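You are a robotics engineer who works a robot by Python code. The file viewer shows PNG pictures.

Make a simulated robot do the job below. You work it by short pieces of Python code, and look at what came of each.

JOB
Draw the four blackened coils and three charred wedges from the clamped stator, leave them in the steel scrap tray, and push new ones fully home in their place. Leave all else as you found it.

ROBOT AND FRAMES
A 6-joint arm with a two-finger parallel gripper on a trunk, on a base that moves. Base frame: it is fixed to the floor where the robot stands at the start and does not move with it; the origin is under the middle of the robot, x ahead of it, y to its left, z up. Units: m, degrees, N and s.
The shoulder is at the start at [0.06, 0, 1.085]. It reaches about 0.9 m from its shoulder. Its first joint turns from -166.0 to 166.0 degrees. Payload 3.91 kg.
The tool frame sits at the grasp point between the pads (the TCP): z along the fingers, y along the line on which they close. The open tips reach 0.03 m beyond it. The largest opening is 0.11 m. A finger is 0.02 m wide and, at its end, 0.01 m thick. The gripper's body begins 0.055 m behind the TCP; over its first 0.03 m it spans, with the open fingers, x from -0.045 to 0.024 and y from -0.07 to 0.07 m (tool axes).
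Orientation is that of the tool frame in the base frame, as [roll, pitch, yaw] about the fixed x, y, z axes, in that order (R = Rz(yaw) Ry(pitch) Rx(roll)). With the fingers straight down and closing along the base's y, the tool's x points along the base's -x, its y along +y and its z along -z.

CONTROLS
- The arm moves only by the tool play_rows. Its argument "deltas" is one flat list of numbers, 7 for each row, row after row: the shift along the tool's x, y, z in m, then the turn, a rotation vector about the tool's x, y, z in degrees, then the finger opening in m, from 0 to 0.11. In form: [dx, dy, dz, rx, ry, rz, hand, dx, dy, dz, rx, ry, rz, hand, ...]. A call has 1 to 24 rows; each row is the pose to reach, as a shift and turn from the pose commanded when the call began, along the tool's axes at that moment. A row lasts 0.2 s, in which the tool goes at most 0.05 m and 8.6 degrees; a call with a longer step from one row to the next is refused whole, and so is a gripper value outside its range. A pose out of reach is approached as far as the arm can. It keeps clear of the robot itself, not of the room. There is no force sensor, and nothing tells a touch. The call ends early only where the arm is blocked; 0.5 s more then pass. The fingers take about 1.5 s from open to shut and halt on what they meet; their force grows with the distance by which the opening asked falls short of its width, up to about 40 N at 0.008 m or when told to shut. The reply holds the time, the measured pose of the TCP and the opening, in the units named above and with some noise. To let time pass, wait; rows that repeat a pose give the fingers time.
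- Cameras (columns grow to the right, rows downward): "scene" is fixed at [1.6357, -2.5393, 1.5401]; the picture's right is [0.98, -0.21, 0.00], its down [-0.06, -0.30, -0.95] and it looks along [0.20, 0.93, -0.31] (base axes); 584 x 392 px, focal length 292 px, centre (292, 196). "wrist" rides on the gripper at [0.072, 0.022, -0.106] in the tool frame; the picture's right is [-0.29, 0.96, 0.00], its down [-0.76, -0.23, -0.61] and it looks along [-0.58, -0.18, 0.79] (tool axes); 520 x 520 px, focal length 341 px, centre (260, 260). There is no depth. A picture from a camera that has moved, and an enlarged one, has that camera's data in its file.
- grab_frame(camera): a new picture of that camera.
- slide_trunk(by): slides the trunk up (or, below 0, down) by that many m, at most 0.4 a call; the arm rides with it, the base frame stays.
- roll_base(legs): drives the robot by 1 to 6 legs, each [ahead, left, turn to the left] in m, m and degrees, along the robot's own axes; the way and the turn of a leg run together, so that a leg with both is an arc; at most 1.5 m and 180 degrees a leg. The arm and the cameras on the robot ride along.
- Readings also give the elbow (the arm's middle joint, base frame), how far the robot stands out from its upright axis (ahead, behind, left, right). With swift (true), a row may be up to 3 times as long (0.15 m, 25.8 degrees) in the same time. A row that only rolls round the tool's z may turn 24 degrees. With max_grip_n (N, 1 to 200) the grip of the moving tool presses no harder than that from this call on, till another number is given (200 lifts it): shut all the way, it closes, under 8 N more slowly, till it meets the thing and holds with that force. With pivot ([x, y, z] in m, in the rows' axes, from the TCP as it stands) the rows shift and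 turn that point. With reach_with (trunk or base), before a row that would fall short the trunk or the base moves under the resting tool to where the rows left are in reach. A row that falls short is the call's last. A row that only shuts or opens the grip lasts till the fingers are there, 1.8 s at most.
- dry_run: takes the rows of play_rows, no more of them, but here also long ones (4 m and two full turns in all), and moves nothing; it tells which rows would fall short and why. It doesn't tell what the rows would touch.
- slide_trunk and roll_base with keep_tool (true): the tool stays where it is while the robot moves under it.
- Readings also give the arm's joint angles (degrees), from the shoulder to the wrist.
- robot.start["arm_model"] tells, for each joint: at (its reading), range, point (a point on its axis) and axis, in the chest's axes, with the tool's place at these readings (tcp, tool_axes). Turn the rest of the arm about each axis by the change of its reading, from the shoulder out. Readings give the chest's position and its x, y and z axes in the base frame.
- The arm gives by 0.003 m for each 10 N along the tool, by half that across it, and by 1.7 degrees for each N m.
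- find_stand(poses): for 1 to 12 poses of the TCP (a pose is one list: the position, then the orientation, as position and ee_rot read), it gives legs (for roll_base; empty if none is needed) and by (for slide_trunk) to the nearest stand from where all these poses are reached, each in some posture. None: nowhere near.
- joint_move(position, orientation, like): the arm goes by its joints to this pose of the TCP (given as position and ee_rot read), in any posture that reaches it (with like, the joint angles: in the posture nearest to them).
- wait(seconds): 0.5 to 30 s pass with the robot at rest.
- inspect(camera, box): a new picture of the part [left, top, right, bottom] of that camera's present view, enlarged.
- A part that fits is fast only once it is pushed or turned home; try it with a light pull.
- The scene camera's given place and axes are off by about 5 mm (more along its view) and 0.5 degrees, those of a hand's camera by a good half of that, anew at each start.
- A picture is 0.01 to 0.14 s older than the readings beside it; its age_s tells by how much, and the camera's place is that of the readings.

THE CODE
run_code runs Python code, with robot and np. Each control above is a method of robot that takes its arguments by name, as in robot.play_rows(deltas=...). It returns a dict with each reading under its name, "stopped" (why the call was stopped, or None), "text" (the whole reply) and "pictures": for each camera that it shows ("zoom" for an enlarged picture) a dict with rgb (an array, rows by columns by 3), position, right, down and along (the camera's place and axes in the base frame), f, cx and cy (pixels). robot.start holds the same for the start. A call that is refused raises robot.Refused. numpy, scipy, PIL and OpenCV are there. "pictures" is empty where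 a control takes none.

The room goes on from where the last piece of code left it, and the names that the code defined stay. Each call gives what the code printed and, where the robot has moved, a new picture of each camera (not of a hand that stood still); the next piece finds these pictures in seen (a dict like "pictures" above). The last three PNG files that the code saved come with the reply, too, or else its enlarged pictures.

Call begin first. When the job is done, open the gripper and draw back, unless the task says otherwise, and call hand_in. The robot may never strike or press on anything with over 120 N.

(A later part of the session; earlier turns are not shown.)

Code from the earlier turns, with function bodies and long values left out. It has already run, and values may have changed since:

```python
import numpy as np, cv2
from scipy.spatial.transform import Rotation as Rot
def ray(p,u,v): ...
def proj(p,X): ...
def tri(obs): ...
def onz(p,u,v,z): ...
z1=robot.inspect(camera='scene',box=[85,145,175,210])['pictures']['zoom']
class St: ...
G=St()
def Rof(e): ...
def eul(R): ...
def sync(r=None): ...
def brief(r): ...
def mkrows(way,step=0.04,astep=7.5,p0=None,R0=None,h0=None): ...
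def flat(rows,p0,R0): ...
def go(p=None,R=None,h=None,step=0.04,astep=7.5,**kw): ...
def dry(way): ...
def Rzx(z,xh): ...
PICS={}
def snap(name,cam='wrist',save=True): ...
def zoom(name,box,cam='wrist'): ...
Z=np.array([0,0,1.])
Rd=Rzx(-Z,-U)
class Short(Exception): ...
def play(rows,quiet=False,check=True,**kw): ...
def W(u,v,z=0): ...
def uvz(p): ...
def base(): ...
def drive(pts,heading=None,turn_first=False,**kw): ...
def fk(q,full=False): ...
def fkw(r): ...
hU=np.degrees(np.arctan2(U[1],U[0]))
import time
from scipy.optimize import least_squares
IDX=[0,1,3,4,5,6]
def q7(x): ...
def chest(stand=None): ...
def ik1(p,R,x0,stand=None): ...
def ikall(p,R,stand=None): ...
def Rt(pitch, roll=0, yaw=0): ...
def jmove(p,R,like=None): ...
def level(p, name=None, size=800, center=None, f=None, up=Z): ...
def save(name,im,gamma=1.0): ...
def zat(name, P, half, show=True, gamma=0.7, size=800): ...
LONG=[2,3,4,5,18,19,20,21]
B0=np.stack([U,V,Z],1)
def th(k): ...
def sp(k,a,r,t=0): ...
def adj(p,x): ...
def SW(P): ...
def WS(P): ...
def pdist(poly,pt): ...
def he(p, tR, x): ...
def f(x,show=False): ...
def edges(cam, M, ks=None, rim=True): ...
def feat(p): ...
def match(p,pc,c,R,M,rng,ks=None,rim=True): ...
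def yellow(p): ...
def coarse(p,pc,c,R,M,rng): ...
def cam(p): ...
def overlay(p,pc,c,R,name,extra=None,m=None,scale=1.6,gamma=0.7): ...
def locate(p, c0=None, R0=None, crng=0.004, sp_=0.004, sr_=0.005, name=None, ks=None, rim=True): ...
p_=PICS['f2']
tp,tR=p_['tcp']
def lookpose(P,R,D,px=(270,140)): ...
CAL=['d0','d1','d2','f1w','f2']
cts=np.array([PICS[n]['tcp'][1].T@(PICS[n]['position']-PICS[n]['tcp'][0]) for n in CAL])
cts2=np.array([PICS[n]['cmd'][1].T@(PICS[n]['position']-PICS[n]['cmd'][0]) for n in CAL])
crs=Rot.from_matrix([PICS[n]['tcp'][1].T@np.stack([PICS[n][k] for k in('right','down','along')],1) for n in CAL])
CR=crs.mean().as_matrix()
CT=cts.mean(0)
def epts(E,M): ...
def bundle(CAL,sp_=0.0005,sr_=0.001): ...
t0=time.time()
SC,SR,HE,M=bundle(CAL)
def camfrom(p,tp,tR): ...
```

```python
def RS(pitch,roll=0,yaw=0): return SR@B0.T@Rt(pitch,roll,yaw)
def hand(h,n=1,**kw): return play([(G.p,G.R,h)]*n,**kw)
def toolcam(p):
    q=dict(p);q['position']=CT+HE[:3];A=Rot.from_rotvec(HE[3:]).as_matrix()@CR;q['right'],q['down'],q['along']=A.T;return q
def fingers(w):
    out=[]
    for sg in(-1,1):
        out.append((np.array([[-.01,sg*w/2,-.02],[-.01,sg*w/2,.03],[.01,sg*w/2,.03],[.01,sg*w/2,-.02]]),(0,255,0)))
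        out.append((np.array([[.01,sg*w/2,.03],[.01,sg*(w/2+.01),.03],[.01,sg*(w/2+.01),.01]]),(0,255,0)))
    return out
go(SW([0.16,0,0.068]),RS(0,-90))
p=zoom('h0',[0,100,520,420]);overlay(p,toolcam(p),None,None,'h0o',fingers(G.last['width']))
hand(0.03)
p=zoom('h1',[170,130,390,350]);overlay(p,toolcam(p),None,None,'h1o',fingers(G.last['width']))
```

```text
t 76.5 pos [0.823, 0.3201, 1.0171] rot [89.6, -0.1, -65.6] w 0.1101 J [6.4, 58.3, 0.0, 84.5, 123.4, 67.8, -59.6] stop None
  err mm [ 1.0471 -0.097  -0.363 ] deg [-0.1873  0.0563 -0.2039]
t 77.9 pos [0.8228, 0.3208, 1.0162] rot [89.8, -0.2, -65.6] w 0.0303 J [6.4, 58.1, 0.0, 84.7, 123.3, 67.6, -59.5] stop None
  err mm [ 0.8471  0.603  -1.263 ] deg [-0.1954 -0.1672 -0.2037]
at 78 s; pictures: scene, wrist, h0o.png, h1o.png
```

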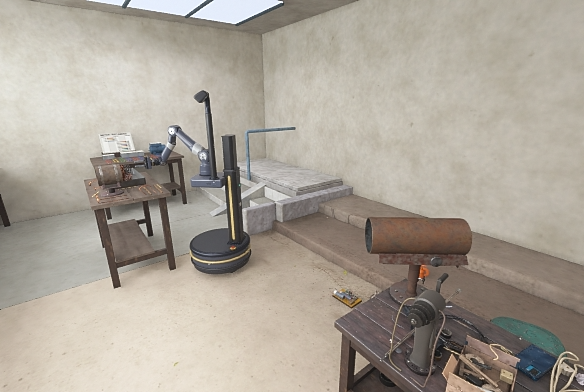

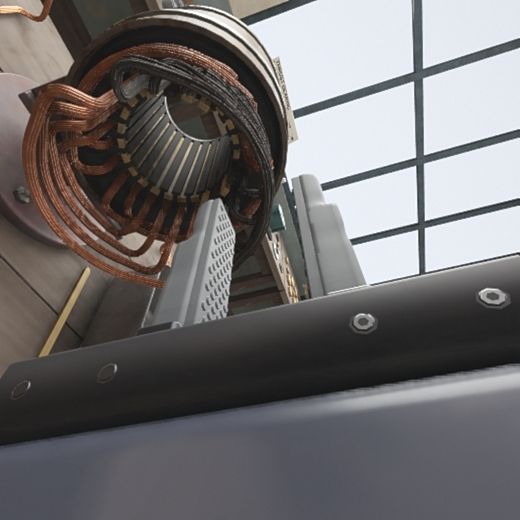

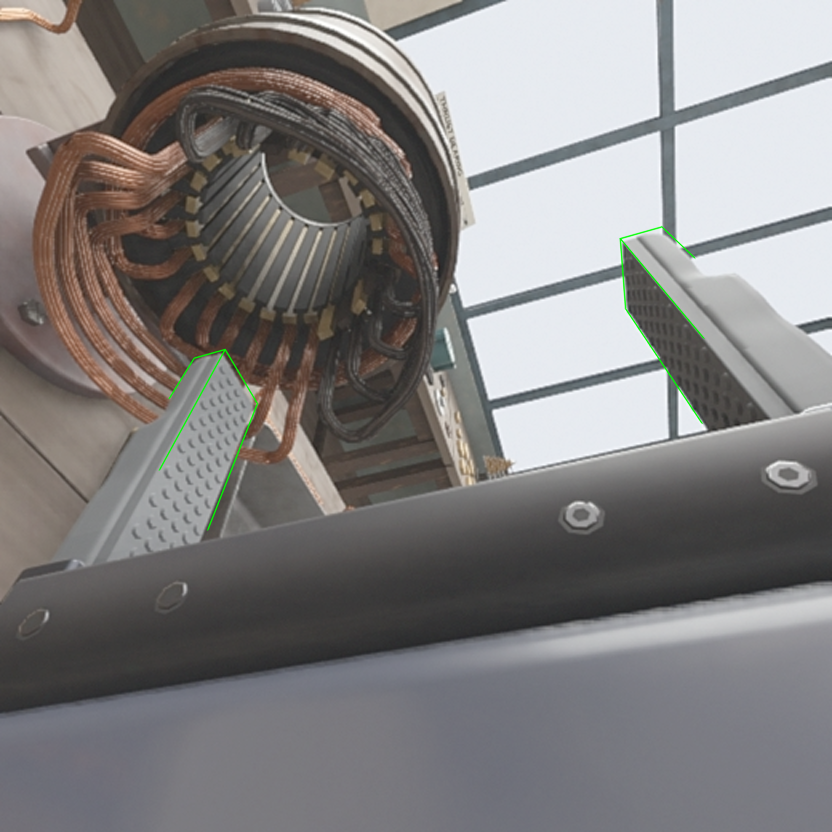

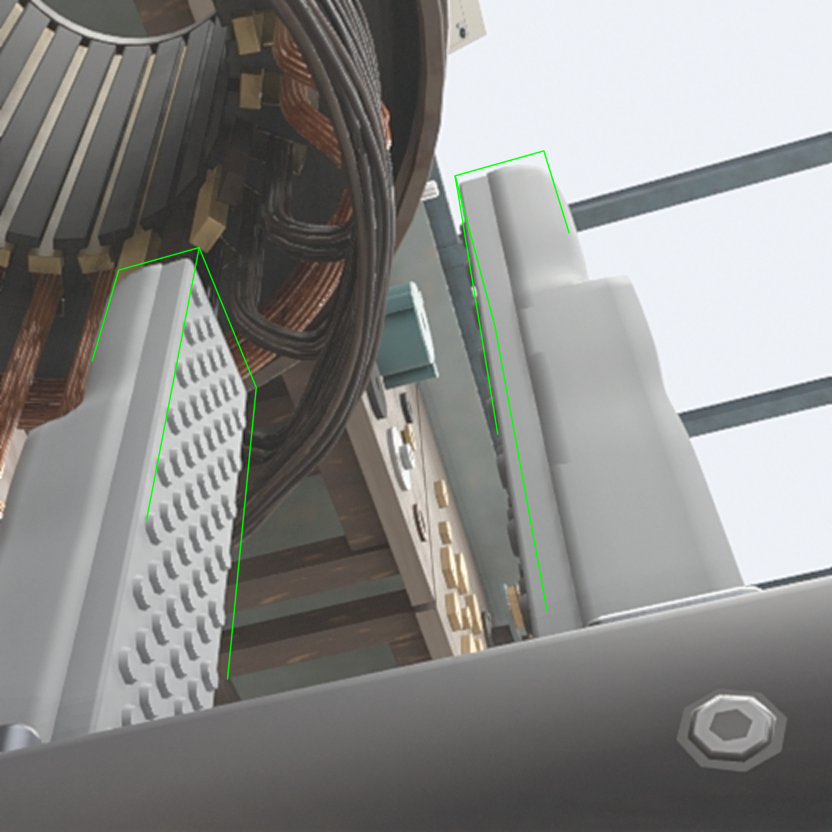

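```python
AB={1:0.0396,2:0.0529,3:0.0661,4:0.0794};RB=0.068
def bowline(a,r=RB,lim=82): 
    T=np.radians(np.linspace(-lim,lim,50));return SW(np.stack([a+0*T,r*np.sin(T),r*np.cos(T)],1))
go(SW([0.125,0,RB]),quiet=True)
go(SW([AB[4]+0.0235,0,RB]),step=0.01)
p=zoom('h2',[160,90,360,290]);p['tcp']=(G.p,G.R)
overlay(p,cam(p),SC,SR,'h2o',[(bowline(AB[i]),(255,0,0)) for i in AB])
```

```text
t 79.5 pos [0.7711, 0.2965, 1.017] rot [89.8, -0.1, -65.5] w 0.0303 J [1.4, 61.5, 0.0, 75.9, 125.9, 62.0, -56.6] stop None
  err mm [ 1.0622  0.076  -0.7331] deg [-0.1043 -0.1258 -0.1038]
at 80 s; pictures: scene, wrist, h2o.png
```

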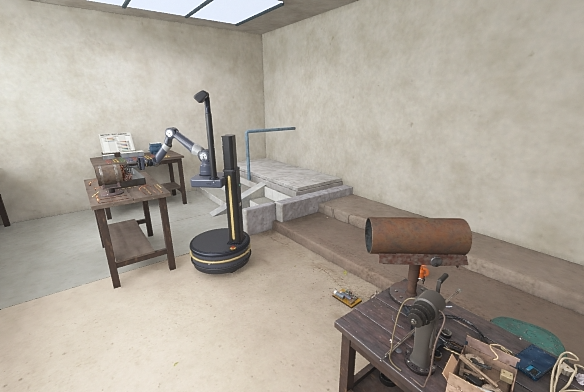

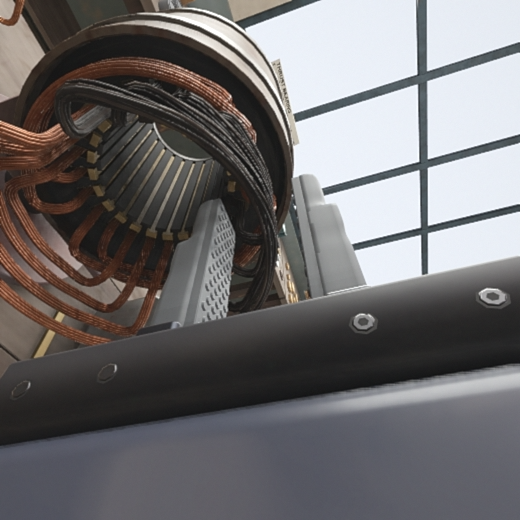

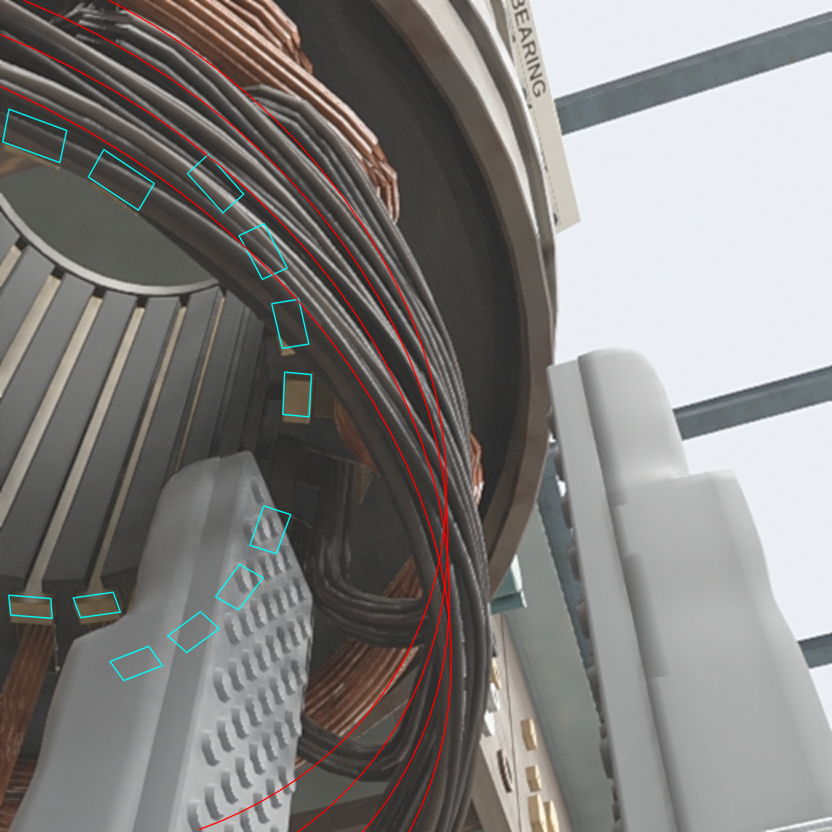

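```python
go(SW([AB[4]+0.0228,0,RB+0.001]),quiet=True)
hand(0.0,2)
def serr(r=None):
    r=r or G.last;return (np.array(r['position'])-G.p)@SR*1000
for da in (0.004,0.008,0.012):
    go(G.p+SR[:,0]*da,step=0.002,quiet=True);print(WS(G.p),serr(),G.last['width'])
p=zoom('h3',[20,20,340,340]);p['tcp']=(G.p,G.R)
overlay(p,cam(p),SC,SR,'h3o',[(bowline(AB[i]+(0.024 if i==4 else 0)),(255,0,0)) for i in AB])
```

```text
t 81.0 pos [0.7706, 0.2966, 1.0178] rot [89.9, 0.3, -65.6] w 0.0069 J [1.5, 61.4, 0.0, 75.9, 125.8, 61.8, -56.9] stop None
  err mm [ 1.194   0.4662 -0.9364] deg [ 0.3011 -0.0508 -0.2044]
[ 0.1062 -0.      0.069 ] [-2.7163 -0.0739 -0.8303] 0.0068
[ 0.1142 -0.      0.069 ] [-0.2125  0.0635  0.7193] 0.0068
[ 0.1262 -0.      0.069 ] [-0.5705  0.0134 -0.5256] 0.0068
at 84 s; pictures: scene, wrist, h3o.png
```

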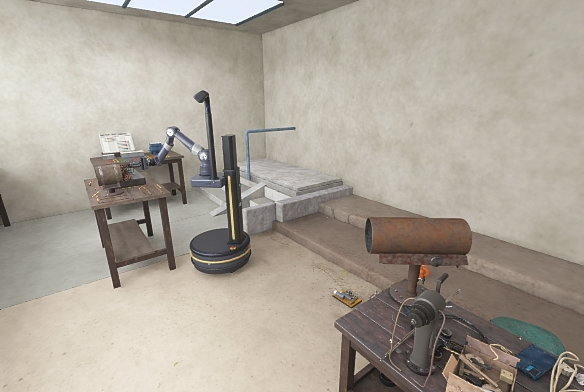

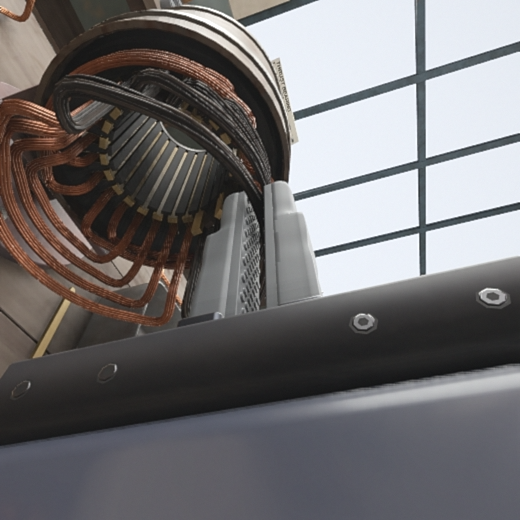

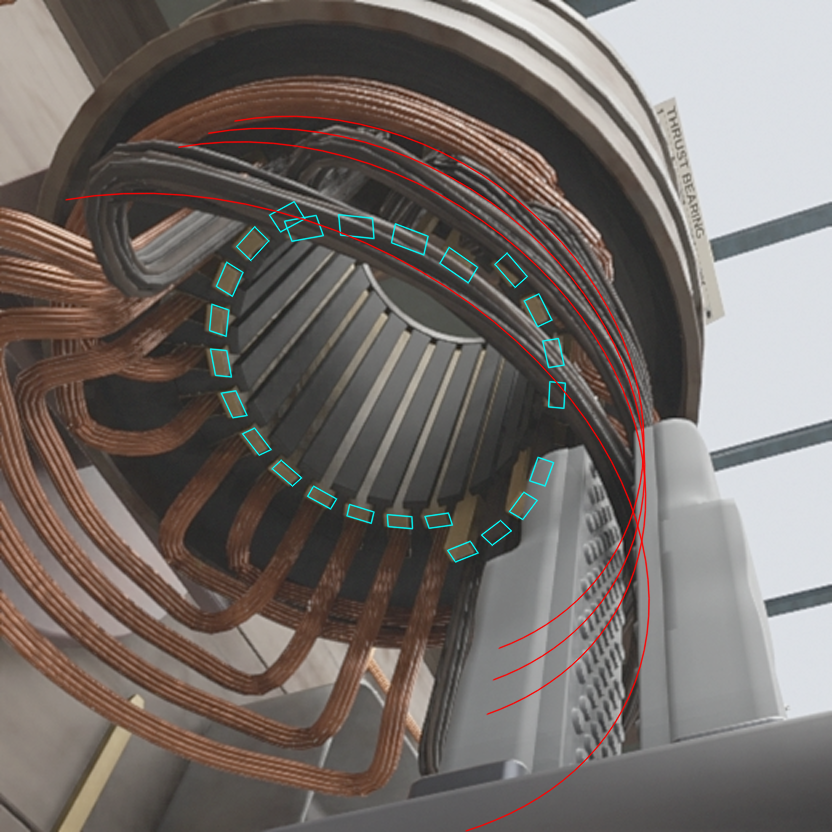

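```python
go(G.p+SR[:,0]*0.026,step=0.005);print(serr())
hand(0.03,2,quiet=True)
go(SW([0.21,0,0.07]),quiet=True)
def grip_pose(P,R,depth=0.012): return np.array(P)-R[:,2]*(0.03-depth)
for stand in [None,(0.78,-0.25,160,1.086),(0.78,-0.1,175,1.086),(0.78,0.05,180,1.086)]:
    print(stand)
    for a in (0.09,0.25):
        R=RS(60,90);print('  ',a,[np.round(x) for x in ikall(grip_pose(SW([a,0,RB]),R),R,stand)])
```

```text
t 85.9 pos [0.8166, 0.3171, 1.0179] rot [89.9, 0.1, -65.6] w 0.0068 J [5.6, 58.4, 0.0, 83.4, 123.7, 66.6, -59.2] stop None
  err mm [ 1.7342  0.1492 -0.5998] deg [ 0.1191 -0.1337 -0.2041]
[ 1.6417 -0.5868 -0.5916]
None
   0.09 [array([  -5.,   54.,   51.,   24.,   54., -140.]), array([  -5.,   54.,   51., -156.,  -54.,   40.])]
   0.25 [array([   7.,   37.,   80.,   33.,   47., -161.]), array([   7.,   37.,   80., -147.,  -47.,   19.])]
(0.78, -0.25, 160, 1.086)
   0.09 [array([   8.,   39.,   78.,   23.,   38., -132.]), array([   8.,   39.,   78., -157.,  -38.,   48.])]
   0.25 [array([  20.,   22.,  105.,   35.,   34., -156.]), array([  20.,   22.,  105., -145.,  -34.,   24.])]
(0.78, -0.1, 175, 1.086)
   0.09 [array([   7.,   33.,   88.,   13.,   30., -111.])]
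   0.25 [array([  14.,   13.,  117.,   24.,   23., -129.]), array([  14.,   13.,  117., -156.,  -23.,   51.])]
(0.78, 0.05, 180, 1.086)
   0.09 [array([ -7.,  32.,  90.,  -7.,  29., -78.])]
   0.25 [array([-11.,  11., 119., -15.,  21., -67.]), array([-11.,  11., 119., 164., -21., 115.])]
at 88 s; pictures: scene, wrist
```

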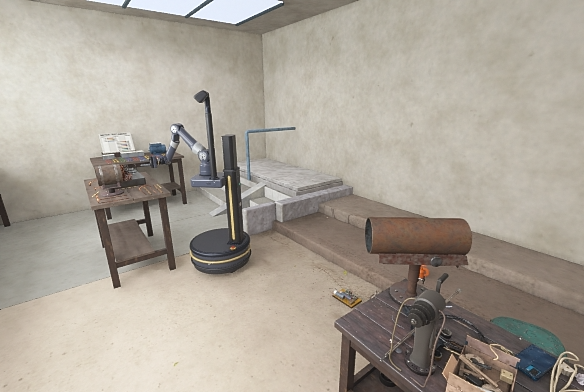

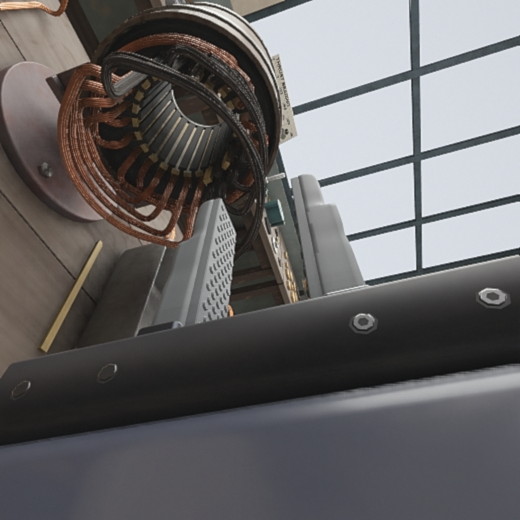

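```python
P1=SW([0.2,0,0.14])
play(mkrows([(P1,RS(30,-90)),(P1,RS(60,-90))]))
play(mkrows([(P1,RS(60,-180)),(P1,RS(60,-270))],astep=15))
R60=RS(60,90);Pb=SW([AB[4]+0.05,0,RB+0.0005])
go(grip_pose(Pb,R60,-0.015),R60)
p=zoom('h4',[0,0,420,420]);p['tcp']=(G.p,G.R)
overlay(p,cam(p),SC,SR,'h4o',[(bowline(AB[i]+(0.05 if i==4 else 0)),(255,0,0)) for i in AB])
```

```text
t 89.8 pos [0.8582, 0.3366, 1.0895] rot [149.7, 0.2, -65.4] w 0.0299 J [1.0, 38.1, 0.0, 68.1, 26.0, 54.4, 32.9] stop None
  err mm [-0.4551 -0.3387  0.2271] deg [ 0.127   0.0899 -0.0038]
t 92.5 pos [0.8594, 0.3371, 1.0893] rot [-149.8, -0.1, 114.7] w 0.0299 J [1.1, 38.0, 0.0, 68.4, 26.3, 54.3, -147.6] stop None
  err mm [0.7449 0.1613 0.0271] deg [ 0.0777 -0.0425  0.0961]
t 93.4 pos [0.8152, 0.3161, 1.0567] rot [-149.9, 0.0, 114.5] w 0.0299 J [-2.6, 45.3, 0.0, 62.0, 25.2, 52.1, -143.8] stop None
  err mm [ 0.4283 -0.7729 -0.272 ] deg [ 0.0282 -0.1752 -0.1039]
at 93 s; pictures: scene, wrist, h4o.png
```

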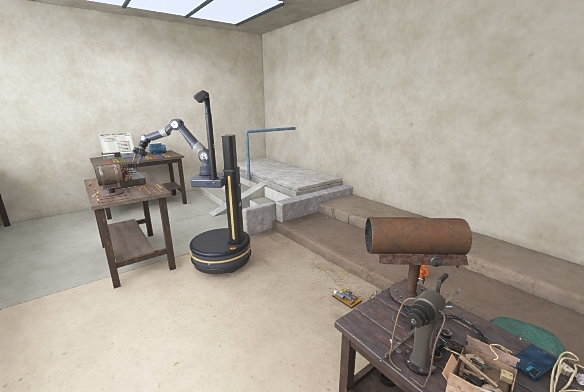

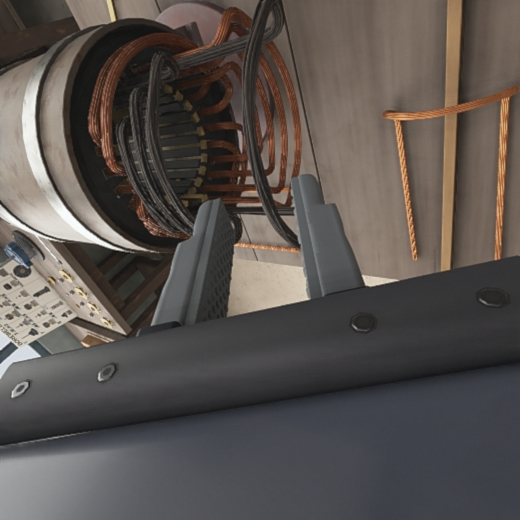

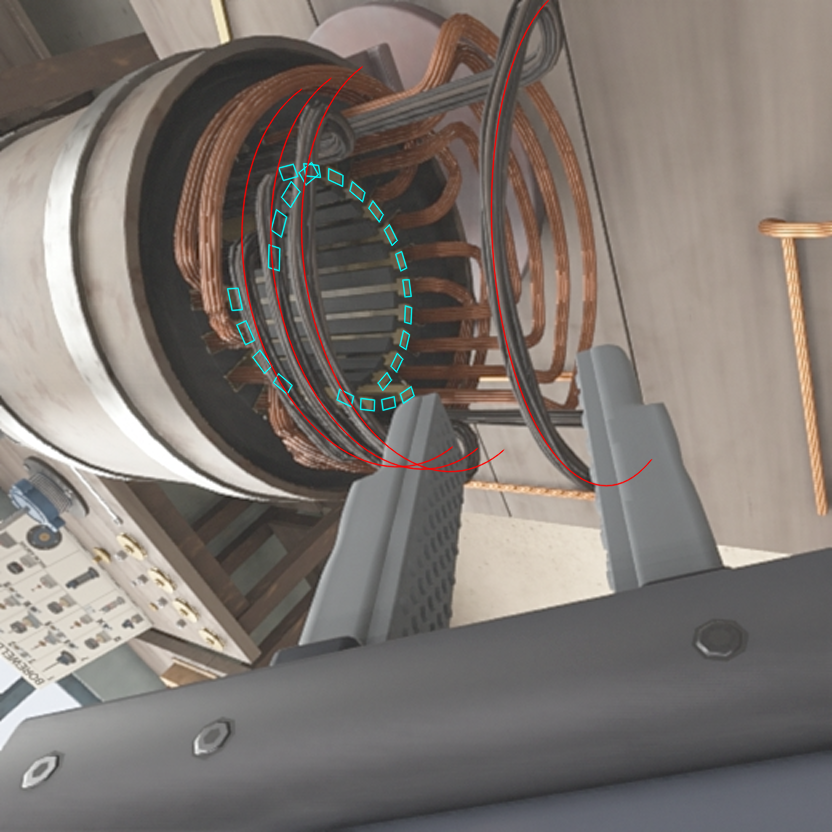

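```python
go(grip_pose(Pb,R60,0.012),step=0.01,quiet=True)
pa=zoom('h5a',[0,0,420,420])
hand(0.0,2)
p=zoom('h5',[0,0,420,420]);p['tcp']=(G.p,G.R)
overlay(p,cam(p),SC,SR,'h5o',[(bowline(AB[i]+(0.05 if i==4 else 0)),(255,0,0)) for i in AB])
go(G.p+SR[:,0]*0.05,step=0.005);print(serr())
p=zoom('h6',[0,0,420,420]);p['tcp']=(G.p,G.R)
overlay(p,cam(p),SC,SR,'h6o',[(bowline(AB[i]+(0.10 if i==4 else 0)),(255,0,0)) for i in AB])
```

```text
t 95.4 pos [0.8035, 0.3102, 1.0326] rot [-150.0, -0.1, 115.0] w 0.0056 J [-3.5, 48.4, 0.0, 60.7, 25.4, 50.2, -144.1] stop None
  err mm [ 1.111  -1.0237 -1.0534] deg [ 0.1617 -0.2239  0.3958]
t 97.9 pos [0.8463, 0.3316, 1.0322] rot [-150.0, 0.0, 114.8] w 0.0056 J [0.1, 43.2, 0.0, 69.9, 28.2, 48.1, -150.3] stop None
  err mm [-1.5488 -0.4408 -1.2169] deg [ 0.0705 -0.266   0.1961]
[-1.5859  0.2431 -1.2246]
at 98 s; pictures: scene, wrist, h5o.png, h6o.png
```

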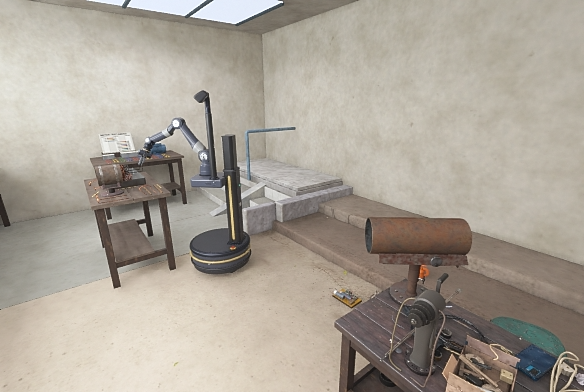

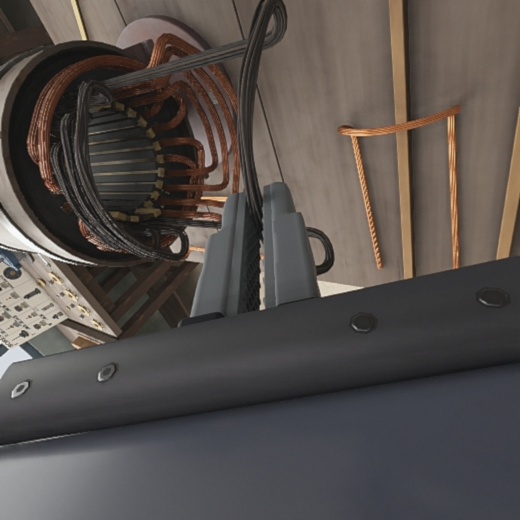

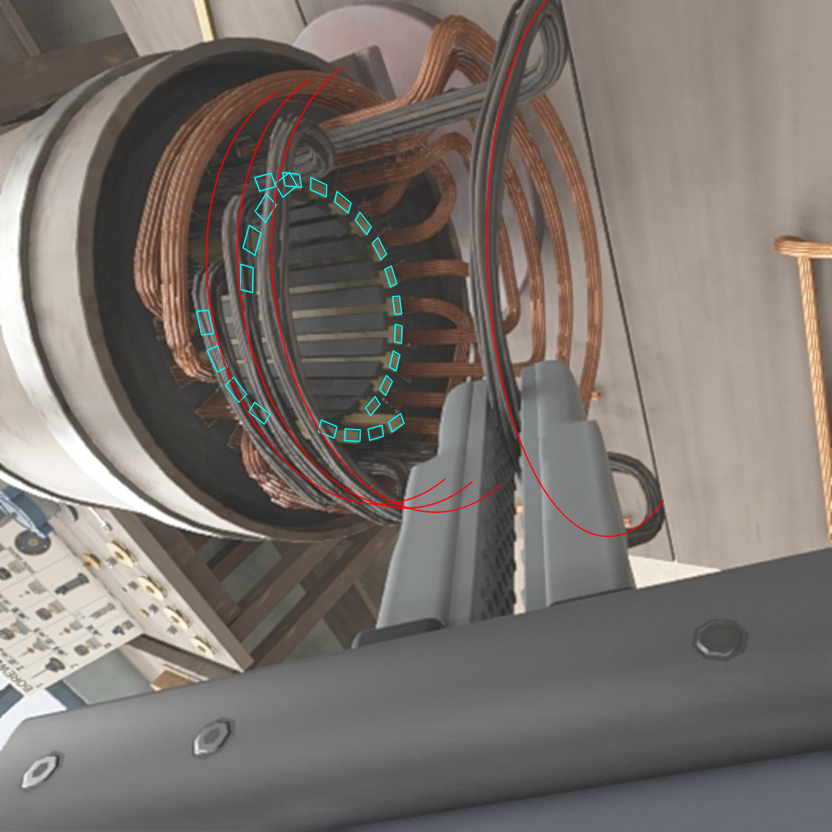

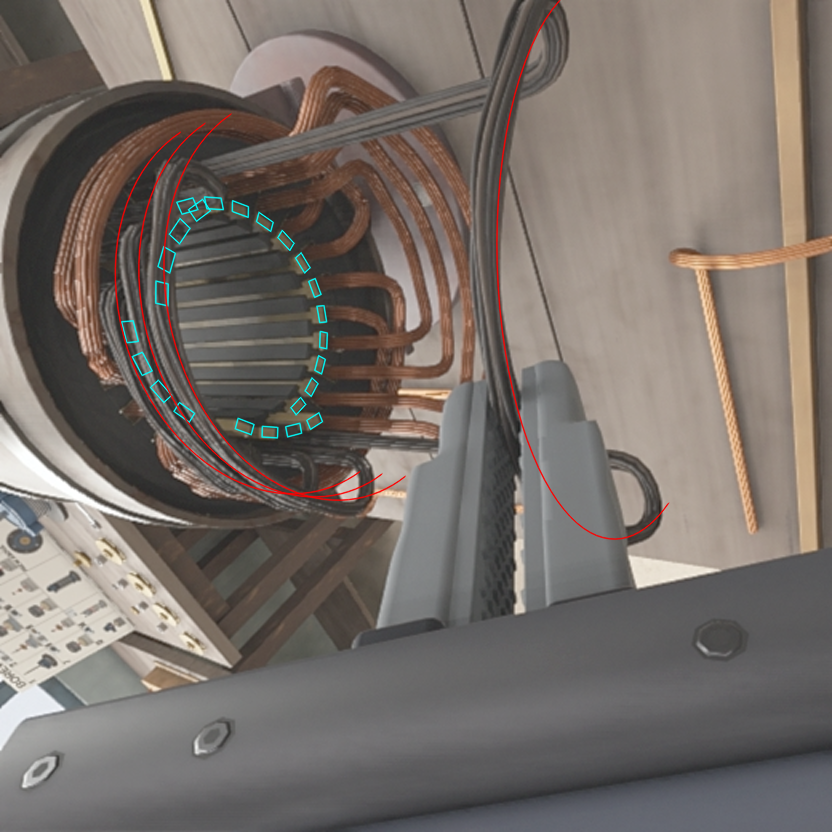

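```python
go(G.p+SR[:,0]*0.04,step=0.005);print(serr())
p=zoom('h7',[0,0,340,340]);p['tcp']=(G.p,G.R)
go(G.p+SR[:,0]*0.035,step=0.005);print(serr())
p=zoom('h8',[0,0,340,340]);p['tcp']=(G.p,G.R)
print(WS(G.p))
```

```text
t 99.8 pos [0.8842, 0.3496, 1.0327] rot [-150.0, 0.1, 114.6] w 0.0056 J [3.4, 39.3, 0.0, 76.7, 30.5, 47.0, -155.4] stop None
  err mm [-0.0166  0.9056 -0.5276] deg [-0.0209 -0.3077 -0.0037]
[ 0.3644  0.8299 -0.5266]
t 101.7 pos [0.9169, 0.3639, 1.0311] rot [-150.0, 0.1, 114.6] w 0.0056 J [6.5, 36.4, 0.0, 81.9, 32.4, 46.6, -160.2] stop None
  err mm [ 0.8615  0.6337 -1.962 ] deg [-0.0209 -0.3077 -0.0037]
[ 1.0564  0.2159 -1.9572]
[ 0.2634 -0.      0.0841]
at 102 s; pictures: scene, wrist, 200_zoom.png, 203_zoom.png
```

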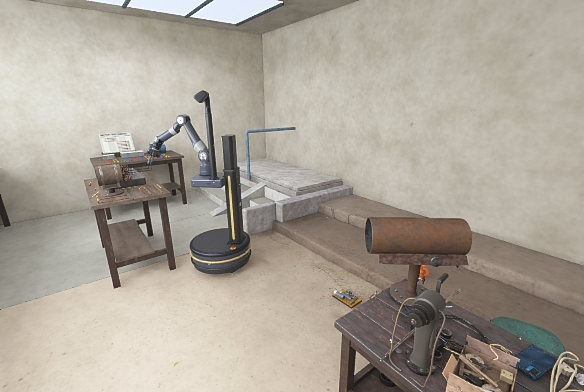

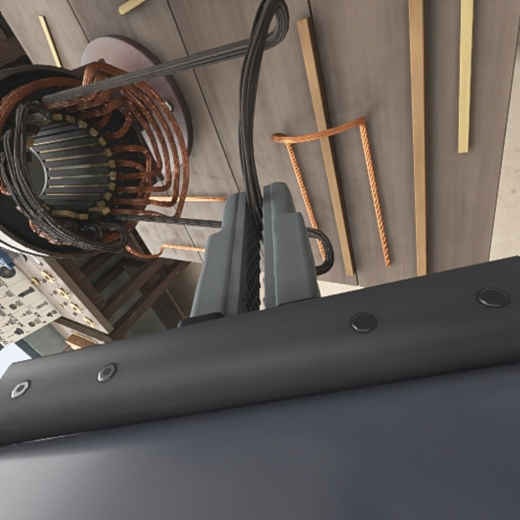

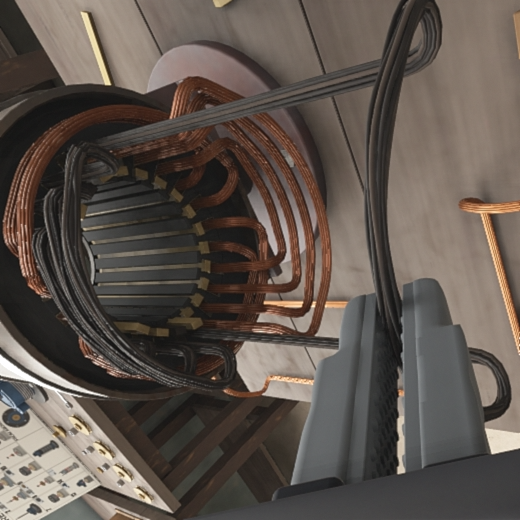

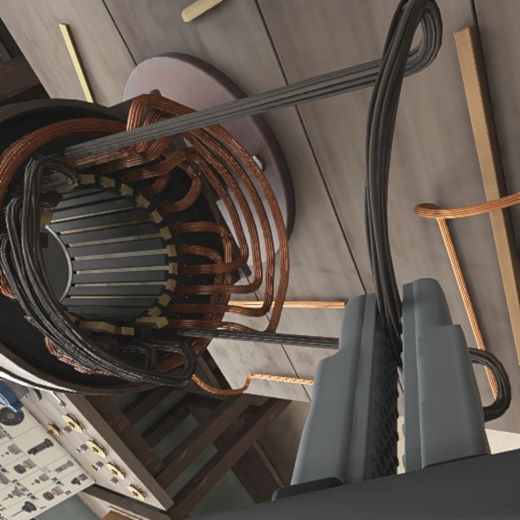

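```python
go(G.p+SR[:,0]*0.045,step=0.015)
go(G.p+Z*0.06,quiet=True)
for n,uv in [('a1',(358,72)),('a2',(263,108)),('a3',(216,212)),('a0',(342,140))]: PICS[n]['tcp']=(None,Rd)
X,e=tri([(cam(PICS['a1']),363,70),(cam(PICS['a2']),268,104),(cam(PICS['a3']),221,208),(cam(PICS['a0']),346,136)]);print('tray rim corner',uvz(X),e)
X,e=tri([(cam(PICS['a1']),381,248),(cam(PICS['a2']),306,257),(cam(PICS['a0']),369,276)]);print('tray rim corner',uvz(X),e)
h=X[2]
for uv in [(385,196),(315,141)]: print('scene rim',uvz(onz(z1,*uv,h)))
dry([(W(0.36,0.12,1.09),RS(60,90,-40))])
go(W(0.36,0.12,1.09),RS(60,90,-40))
```

```text
t 102.7 pos [0.9563, 0.3813, 1.0324] rot [-150.0, 0.1, 114.6] w 0.0056 J [10.9, 33.0, 0.0, 87.6, 34.5, 46.8, -166.4] stop None
  err mm [-0.6523 -0.7016 -0.4491] deg [-0.0209 -0.3077 -0.0037]
tray rim corner [0.0129 0.1421 0.8193] [0.004667495663632367, 0.003923428364211572, 0.00393903004287555, 0.006664824067947353]
tray rim corner [0.3357 0.1396 0.8212] [0.015624343907593048, 0.01003545007433807, 0.007223965152214845]
scene rim [0.3204 0.201  0.8212]
scene rim [0.3059 0.7376 0.8212]
every row is in reach
t 105.3 pos [0.8696, 0.4854, 1.0895] rot [-150.0, 0.4, 74.5] w 0.0057 J [9.7, 41.0, 0.0, 63.1, 10.0, 47.1, -108.8] stop None
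  err mm [-0.5764  0.222  -0.5   ] deg [-0.3157 -0.1596 -0.1031]
at 105 s; pictures: scene, wrist
```

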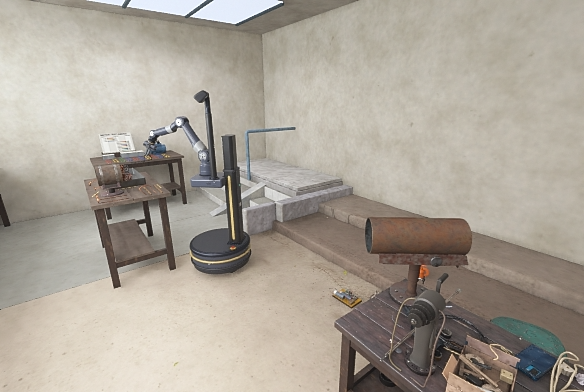

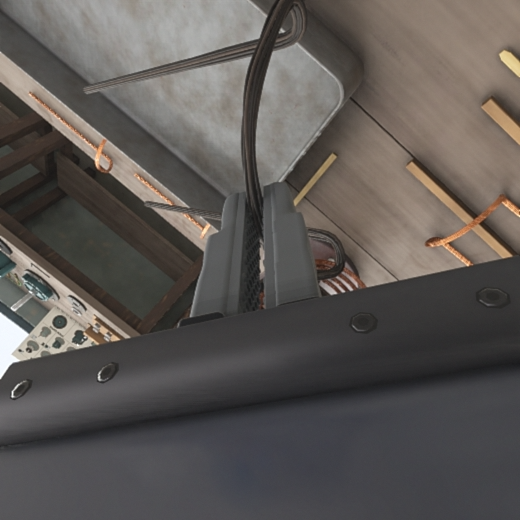

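```python
zoom('h9',[60,0,320,260])
go(G.p+Z*0.06,quiet=True)
r=drive([W(0.785,-0.16)],hU+160,keep_tool=True)
print(r['text'])
```

```text
t 115.9 pos [0.8711, 0.4805, 1.1525] rot [-149.8, -0.1, 74.9] w 0.0057 J [14.3, 11.2, 0.0, 94.8, -4.3, 44.4, -81.5] stop None
 base [1.3743, 0.4077, -174.7] [ 0.7859 -0.1606  0.    ]
t: 115.9
position: [0.8711, 0.4805, 1.1525]
ee_rot: [-149.8, -0.1, 74.9]
width: 0.0057
joint angles: [14.3, 11.2, 0.0, 94.8, -4.3, 44.4, -81.5]
elbow: [1.2743, 0.411, 1.4481]
trunk travel left (down, up): [-0.525, 0.065]
robot x, y, heading: [1.3743, 0.4077, -174.7]
stands out: [0.523, 0.297, 0.297, 0.296]
chest position: [1.3814, 0.4059, 1.0863]
chest axes: [[-0.9955, -0.0951, 0.0045], [0.0951, -0.9955, -0.0051], [0.0049, -0.0047, 1.0]]
at 116 s; pictures: scene, wrist, 213_zoom.png
```

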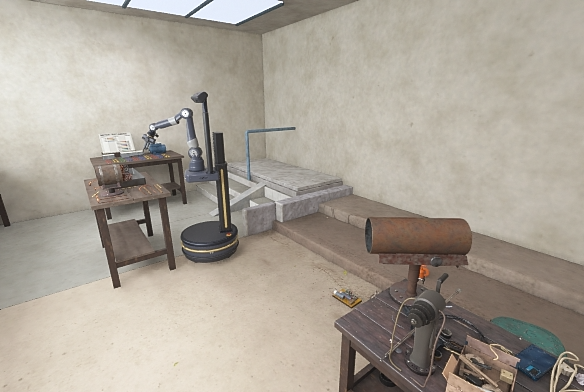

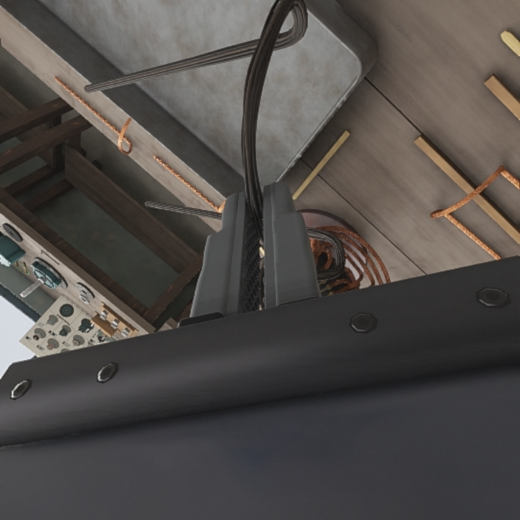

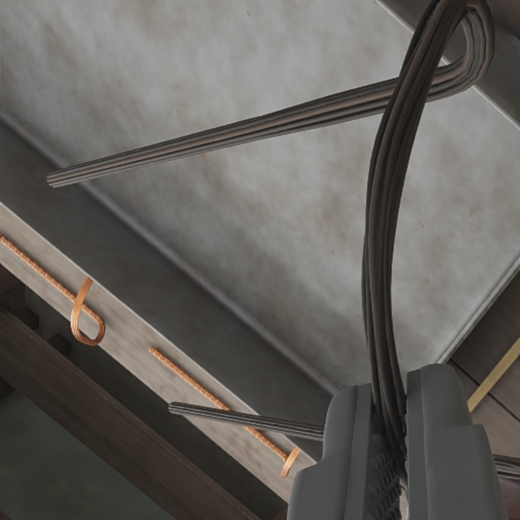

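```python
def wz(name,box=(0,0,520,400)):
    if box is None: p=robot.grab_frame(camera='wrist')['pictures']['wrist'];PICS[name]=p
    else: p=zoom(name,box)
    p['tcp']=(np.array(G.last['position']),Rof(G.last['ee_rot']));p['cmd']=(G.p.copy(),G.R.copy());return p
def rect(u0,u1,v0,v1,z): return np.array([W(u0,v0,z),W(u1,v0,z),W(u1,v1,z),W(u0,v1,z),W(u0,v0,z)])
def dense(P,n=12): return np.concatenate([np.linspace(a,b,n) for a,b in zip(P[:-1],P[1:])])
Rp=Rt(60,90,-40)
go(grip_pose(W(0.24,0.42,1.05),Rp),Rp)
p=wz('t0',None);overlay(p,cam(p),None,None,'t0o',[(dense(rect(0.01,0.33,0.14,0.72,0.82)),(255,0,0))])
```

```text
t 118.9 pos [0.6412, 0.7057, 1.0625] rot [-149.9, -0.1, 74.9] w 0.0057 J [31.1, 62.4, 0.0, 30.3, 6.3, 58.1, -102.5] stop None
  err mm [-3.495   0.2644 -3.0885] deg [0.1228 0.0702 0.257 ]
at 119 s; pictures: scene, wrist, t0o.png
```

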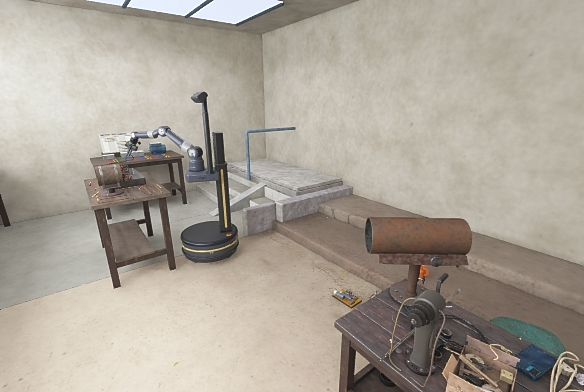

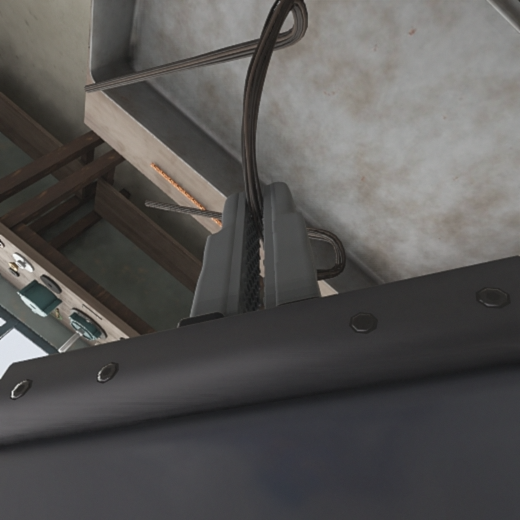

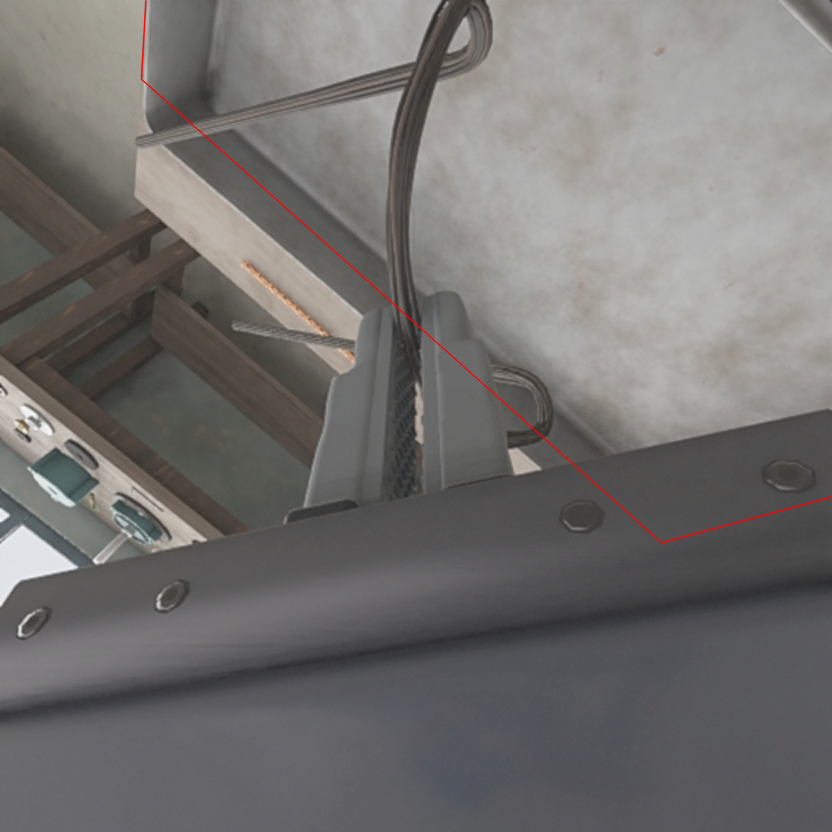

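```python
go(grip_pose(W(0.235,0.44,0.86),Rp),Rp)
go(grip_pose(W(0.235,0.44,0.836),Rp),Rp,step=0.006)
zoom('t1',[0,0,400,400])
hand(0.03,2,quiet=True)
zoom('t2',[0,0,400,400])
go(G.p-Rp[:,2]*0.04,quiet=True)
go(G.p+Z*0.14)
```

```text
t 120.4 pos [0.6299, 0.7207, 0.8728] rot [-149.6, -0.3, 75.0] w 0.0056 J [31.9, 78.9, 0.0, 30.5, 8.7, 41.3, -106.5] stop None
  err mm [-1.9111 -0.8292 -2.7885] deg [0.3943 0.3075 0.3579]
t 121.6 pos [0.628, 0.7221, 0.863] rot [-149.1, 0.0, 74.8] w 0.0057 J [31.9, 80.7, 0.0, 28.8, 8.8, 40.9, -106.2] stop None
  err mm [-3.8111  0.5708 11.4115] deg [0.2372 0.8682 0.1569]
t 125.0 pos [0.6489, 0.717, 1.0223] rot [-150.1, -0.1, 74.7] w 0.0295 J [32.3, 63.9, 0.0, 34.1, 7.1, 53.1, -104.3] stop None
  err mm [-2.197   0.7674 -3.9295] deg [ 0.07   -0.1229  0.0568]
at 125 s; pictures: scene, wrist, 226_zoom.png, 229_zoom.png
```

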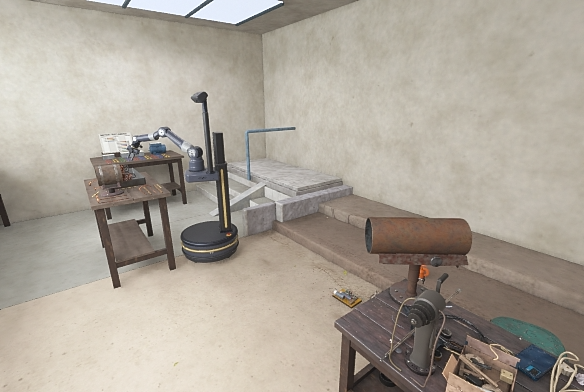

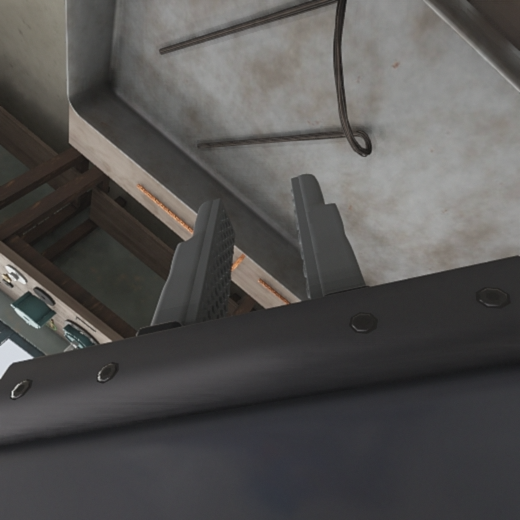

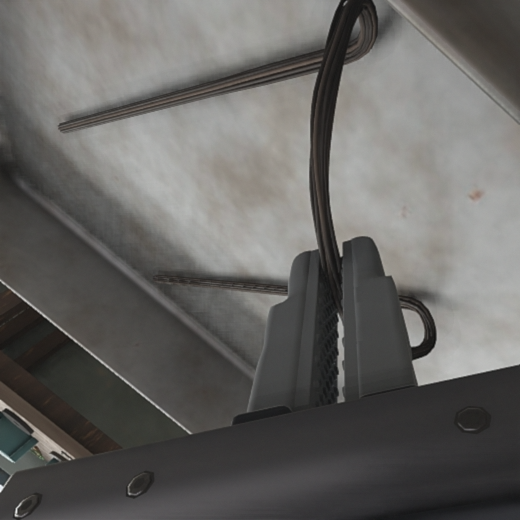

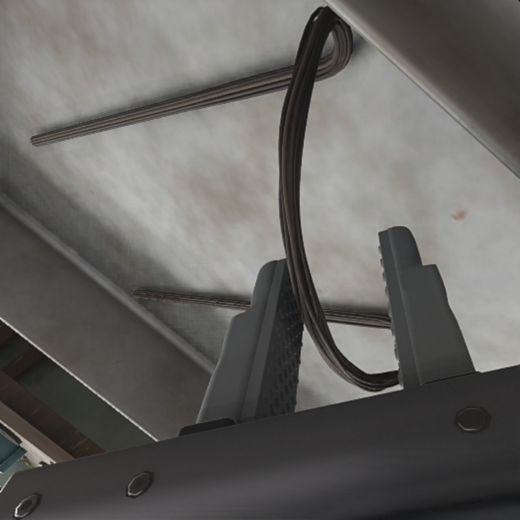

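```python
def track(way,x0=None,stand=None,n=4):
    x=np.array(G.last['joint angles'])[IDX] if x0 is None else x0;p,R=G.p,G.R
    for w in way:
        for pp,RR,_ in mkrows([w],step=0.06,astep=12,p0=p,R0=R):
            x,e=ik1(pp,RR,x,stand)
        p,R=pp,RR;print('  ',uvz(p),np.round(x),round(e,3))
    return x
go(W(0.34,0.1,1.1),Rt(60,90,-20),quiet=True)
R30=RS(30,90)
way=[(lookpose(SC,R30,0.29,(230,150)),R30),(grip_pose(SW([AB[3],0,RB]),R30),R30),(grip_pose(SW([0.29,0,RB]),R30),R30)]
track(way)
go(*way[0])
def relocate(name,half=75,crng=0.02,upd=True,show=True):
    global SC,SR
    p=zat(name,SC,half,show=False);c,R,_=locate(p,crng=crng,sp_=0.01,sr_=0.01)
    c,R,_=locate(p,c,SR,crng=0.002,sp_=0.01,sr_=0.006,name=name+'o' if show else None)
    if upd: SC,SR=c,R
    return c,R
SC0,SR0=SC.copy(),SR.copy()
relocate('i0',85,upd=False)
```

```text
[0.2465 0.0036 1.0068] [   4.   31.  103.   69.   16. -172.] 0.313
   [ 0.1691 -0.0098  1.0268] [  -0.   37.   92.   72.   14. -172.] 0.206
   [ 0.393  -0.01    1.0258] [  12.   10.  125.   64.   18. -172.] 0.38
Traceback (most recent call last):
  File "code34", line 13, in <module>
    go(*way[0])
    ~~^^^^^^^^^
  File "code5", line 44, in go
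    return play(mkrows([(p,R,h)],step,astep),**kw)
  File "code7", line 11, in play
    if not t.startswith('every row is in reach'): raise Short(t)
                                                  ^^^^^^^^^^^^^^
Short: would fall short: row 3, 4, 5 (row 3: joint 6 at its end (1 is at the shoulder); short by 0.012 m and 3.0 degrees; another posture of the arm reaches the last pose; with reach_with the robot looks for a place from which the rows are in reach)
at 128 s; pictures: scene, wrist
```

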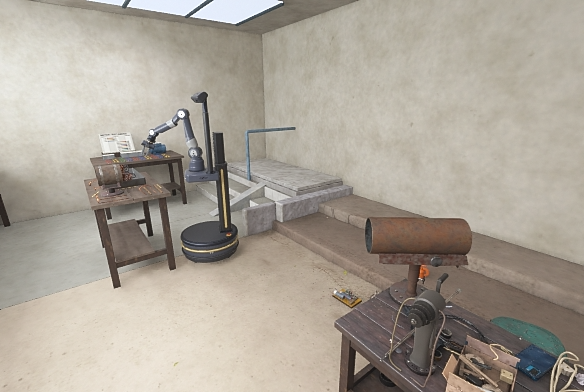

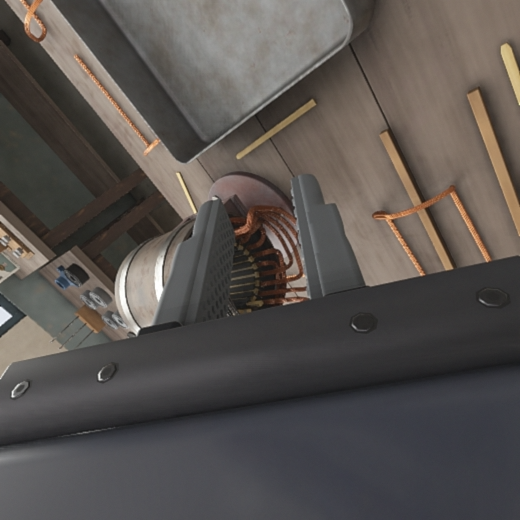

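```python
def relocate(name,half=75,crng=0.02,upd=True,show=True):
    global SC,SR
    p=zat(name,SC,half,show=False);c,R,_=locate(p,crng=crng,sp_=0.01,sr_=0.01)
    c,R,_=locate(p,c,SR,crng=0.002,sp_=0.01,sr_=0.006,name=name+'o' if show else None)
    if upd: SC,SR=c,R
    return c,R
SC0,SR0=SC.copy(),SR.copy()
play(mkrows([(None,Rt(60,180,-20)),(None,Rt(60,270,-20))],astep=15))
R30=RS(30,-90)
way=[(lookpose(SC,R30,0.29,(260,130)),R30),(grip_pose(SW([AB[3],0,RB]),R30),R30),(grip_pose(SW([0.29,0,RB]),R30),R30)]
track(way)
go(*way[0])
relocate('i0',85,upd=False)
```

```text
Traceback (most recent call last):
  File "code35", line 9, in <module>
    play(mkrows([(None,Rt(60,180,-20)),(None,Rt(60,270,-20))],astep=15))
    ~~~~^^^^^^^^^^^^^^^^^^^^^^^^^^^^^^^^^^^^^^^^^^^^^^^^^^^^^^^^^^^^^^^^
  File "code7", line 11, in play
    if not t.startswith('every row is in reach'): raise Short(t)
                                                  ^^^^^^^^^^^^^^
Short: would fall short: row 12 (row 12: joint 6 at its end (1 is at the shoulder); short by 0.002 m and 118.0 degrees; another posture of the arm reaches the last pose; with reach_with the robot looks for a place from which the rows are in reach)
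at 128 s; pictures: scene, wrist
```

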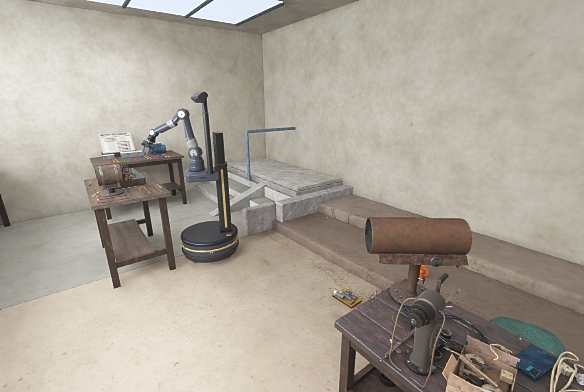

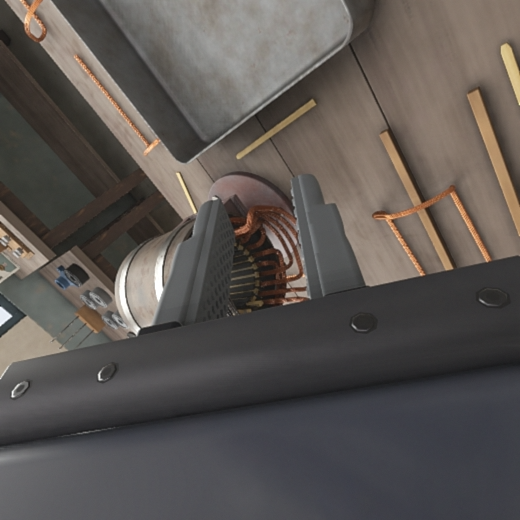

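```python
def play(rows,quiet=False,check=True,far=0.015,**kw):
    r=None
    while rows:
        n=0
        while n<min(24,len(rows)) and Rot.from_matrix(G.R.T@rows[n][1]).magnitude()<np.radians(150): n+=1
        ch,rows=rows[:n],rows[n:]
        d=flat(ch,G.p,G.R)
        if check and 'pivot' not in kw:
            t=robot.dry_run(deltas=d)['text']
            if not t.startswith('every row is in reach'): raise Short(t)
        r=robot.play_rows(deltas=d,**kw)
        G.last=r;G.hand=ch[-1][2]
        if r['stopped']:
            print('STOPPED',r['text']);sync(r);raise Short('stopped')
        G.p,G.R=ch[-1][0],ch[-1][1]
        if np.linalg.norm(np.array(r['position'])-G.p)>far:
            print('FAR OFF',r['text']);raise Short('far')
    if not quiet:
        brief(r);print('  err mm',(np.array(r['position'])-G.p)@B0*1000,'deg',np.degrees(Rot.from_matrix(Rof(r['ee_rot'])@G.R.T).as_rotvec())@B0)
    return r
play(mkrows([(None,Rt(60,180,-20)),(None,Rt(60,270,-20))],astep=15))
R30=RS(30,-90)
way=[(lookpose(SC,R30,0.29,(260,130)),R30),(grip_pose(SW([AB[3],0,RB]),R30),R30),(grip_pose(SW([0.29,0,RB]),R30),R30)]
track(way)
go(*way[0])
relocate('i0',85,upd=False)
```

```text
t 131.6 pos [0.8564, 0.4591, 1.0978] rot [150.1, 0.0, -85.2] w 0.0295 J [16.2, 17.0, 0.0, 98.1, 13.2, 37.0, 66.0] stop None
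  err mm [-3.3953  2.0414 -2.2   ] deg [-0.0341 -0.094   0.1569]
   [ 0.2352 -0.0169  1.0379] [  4.  30. 110. 130.  27. -55.] 0.0
   [ 0.1691 -0.0098  1.0268] [  1.  38.  98. 128.  23. -50.] 0.0
   [ 0.393  -0.01    1.0258] [ 22.  19. 134. 121.  42. -62.] 0.0
t 133.3 pos [0.8124, 0.3101, 1.0365] rot [120.2, 0.1, -65.4] w 0.0295 J [2.7, 30.2, 0.0, 110.4, 132.9, 26.2, -57.1] stop None
  err mm [-0.7162  1.8641 -1.4028] deg [ 0.0526 -0.4711 -0.0044]
 loc n 83 med px 0.10 d mm [ 0.6081  0.1042 -0.0746] deg [-0.0639 -0.2493  0.0133]
 loc n 82 med px 0.11 d mm [0.7811 0.0379 0.0041] deg [-0.0184 -0.099   0.0426]
at 133 s; pictures: scene, wrist, i0o.png
```

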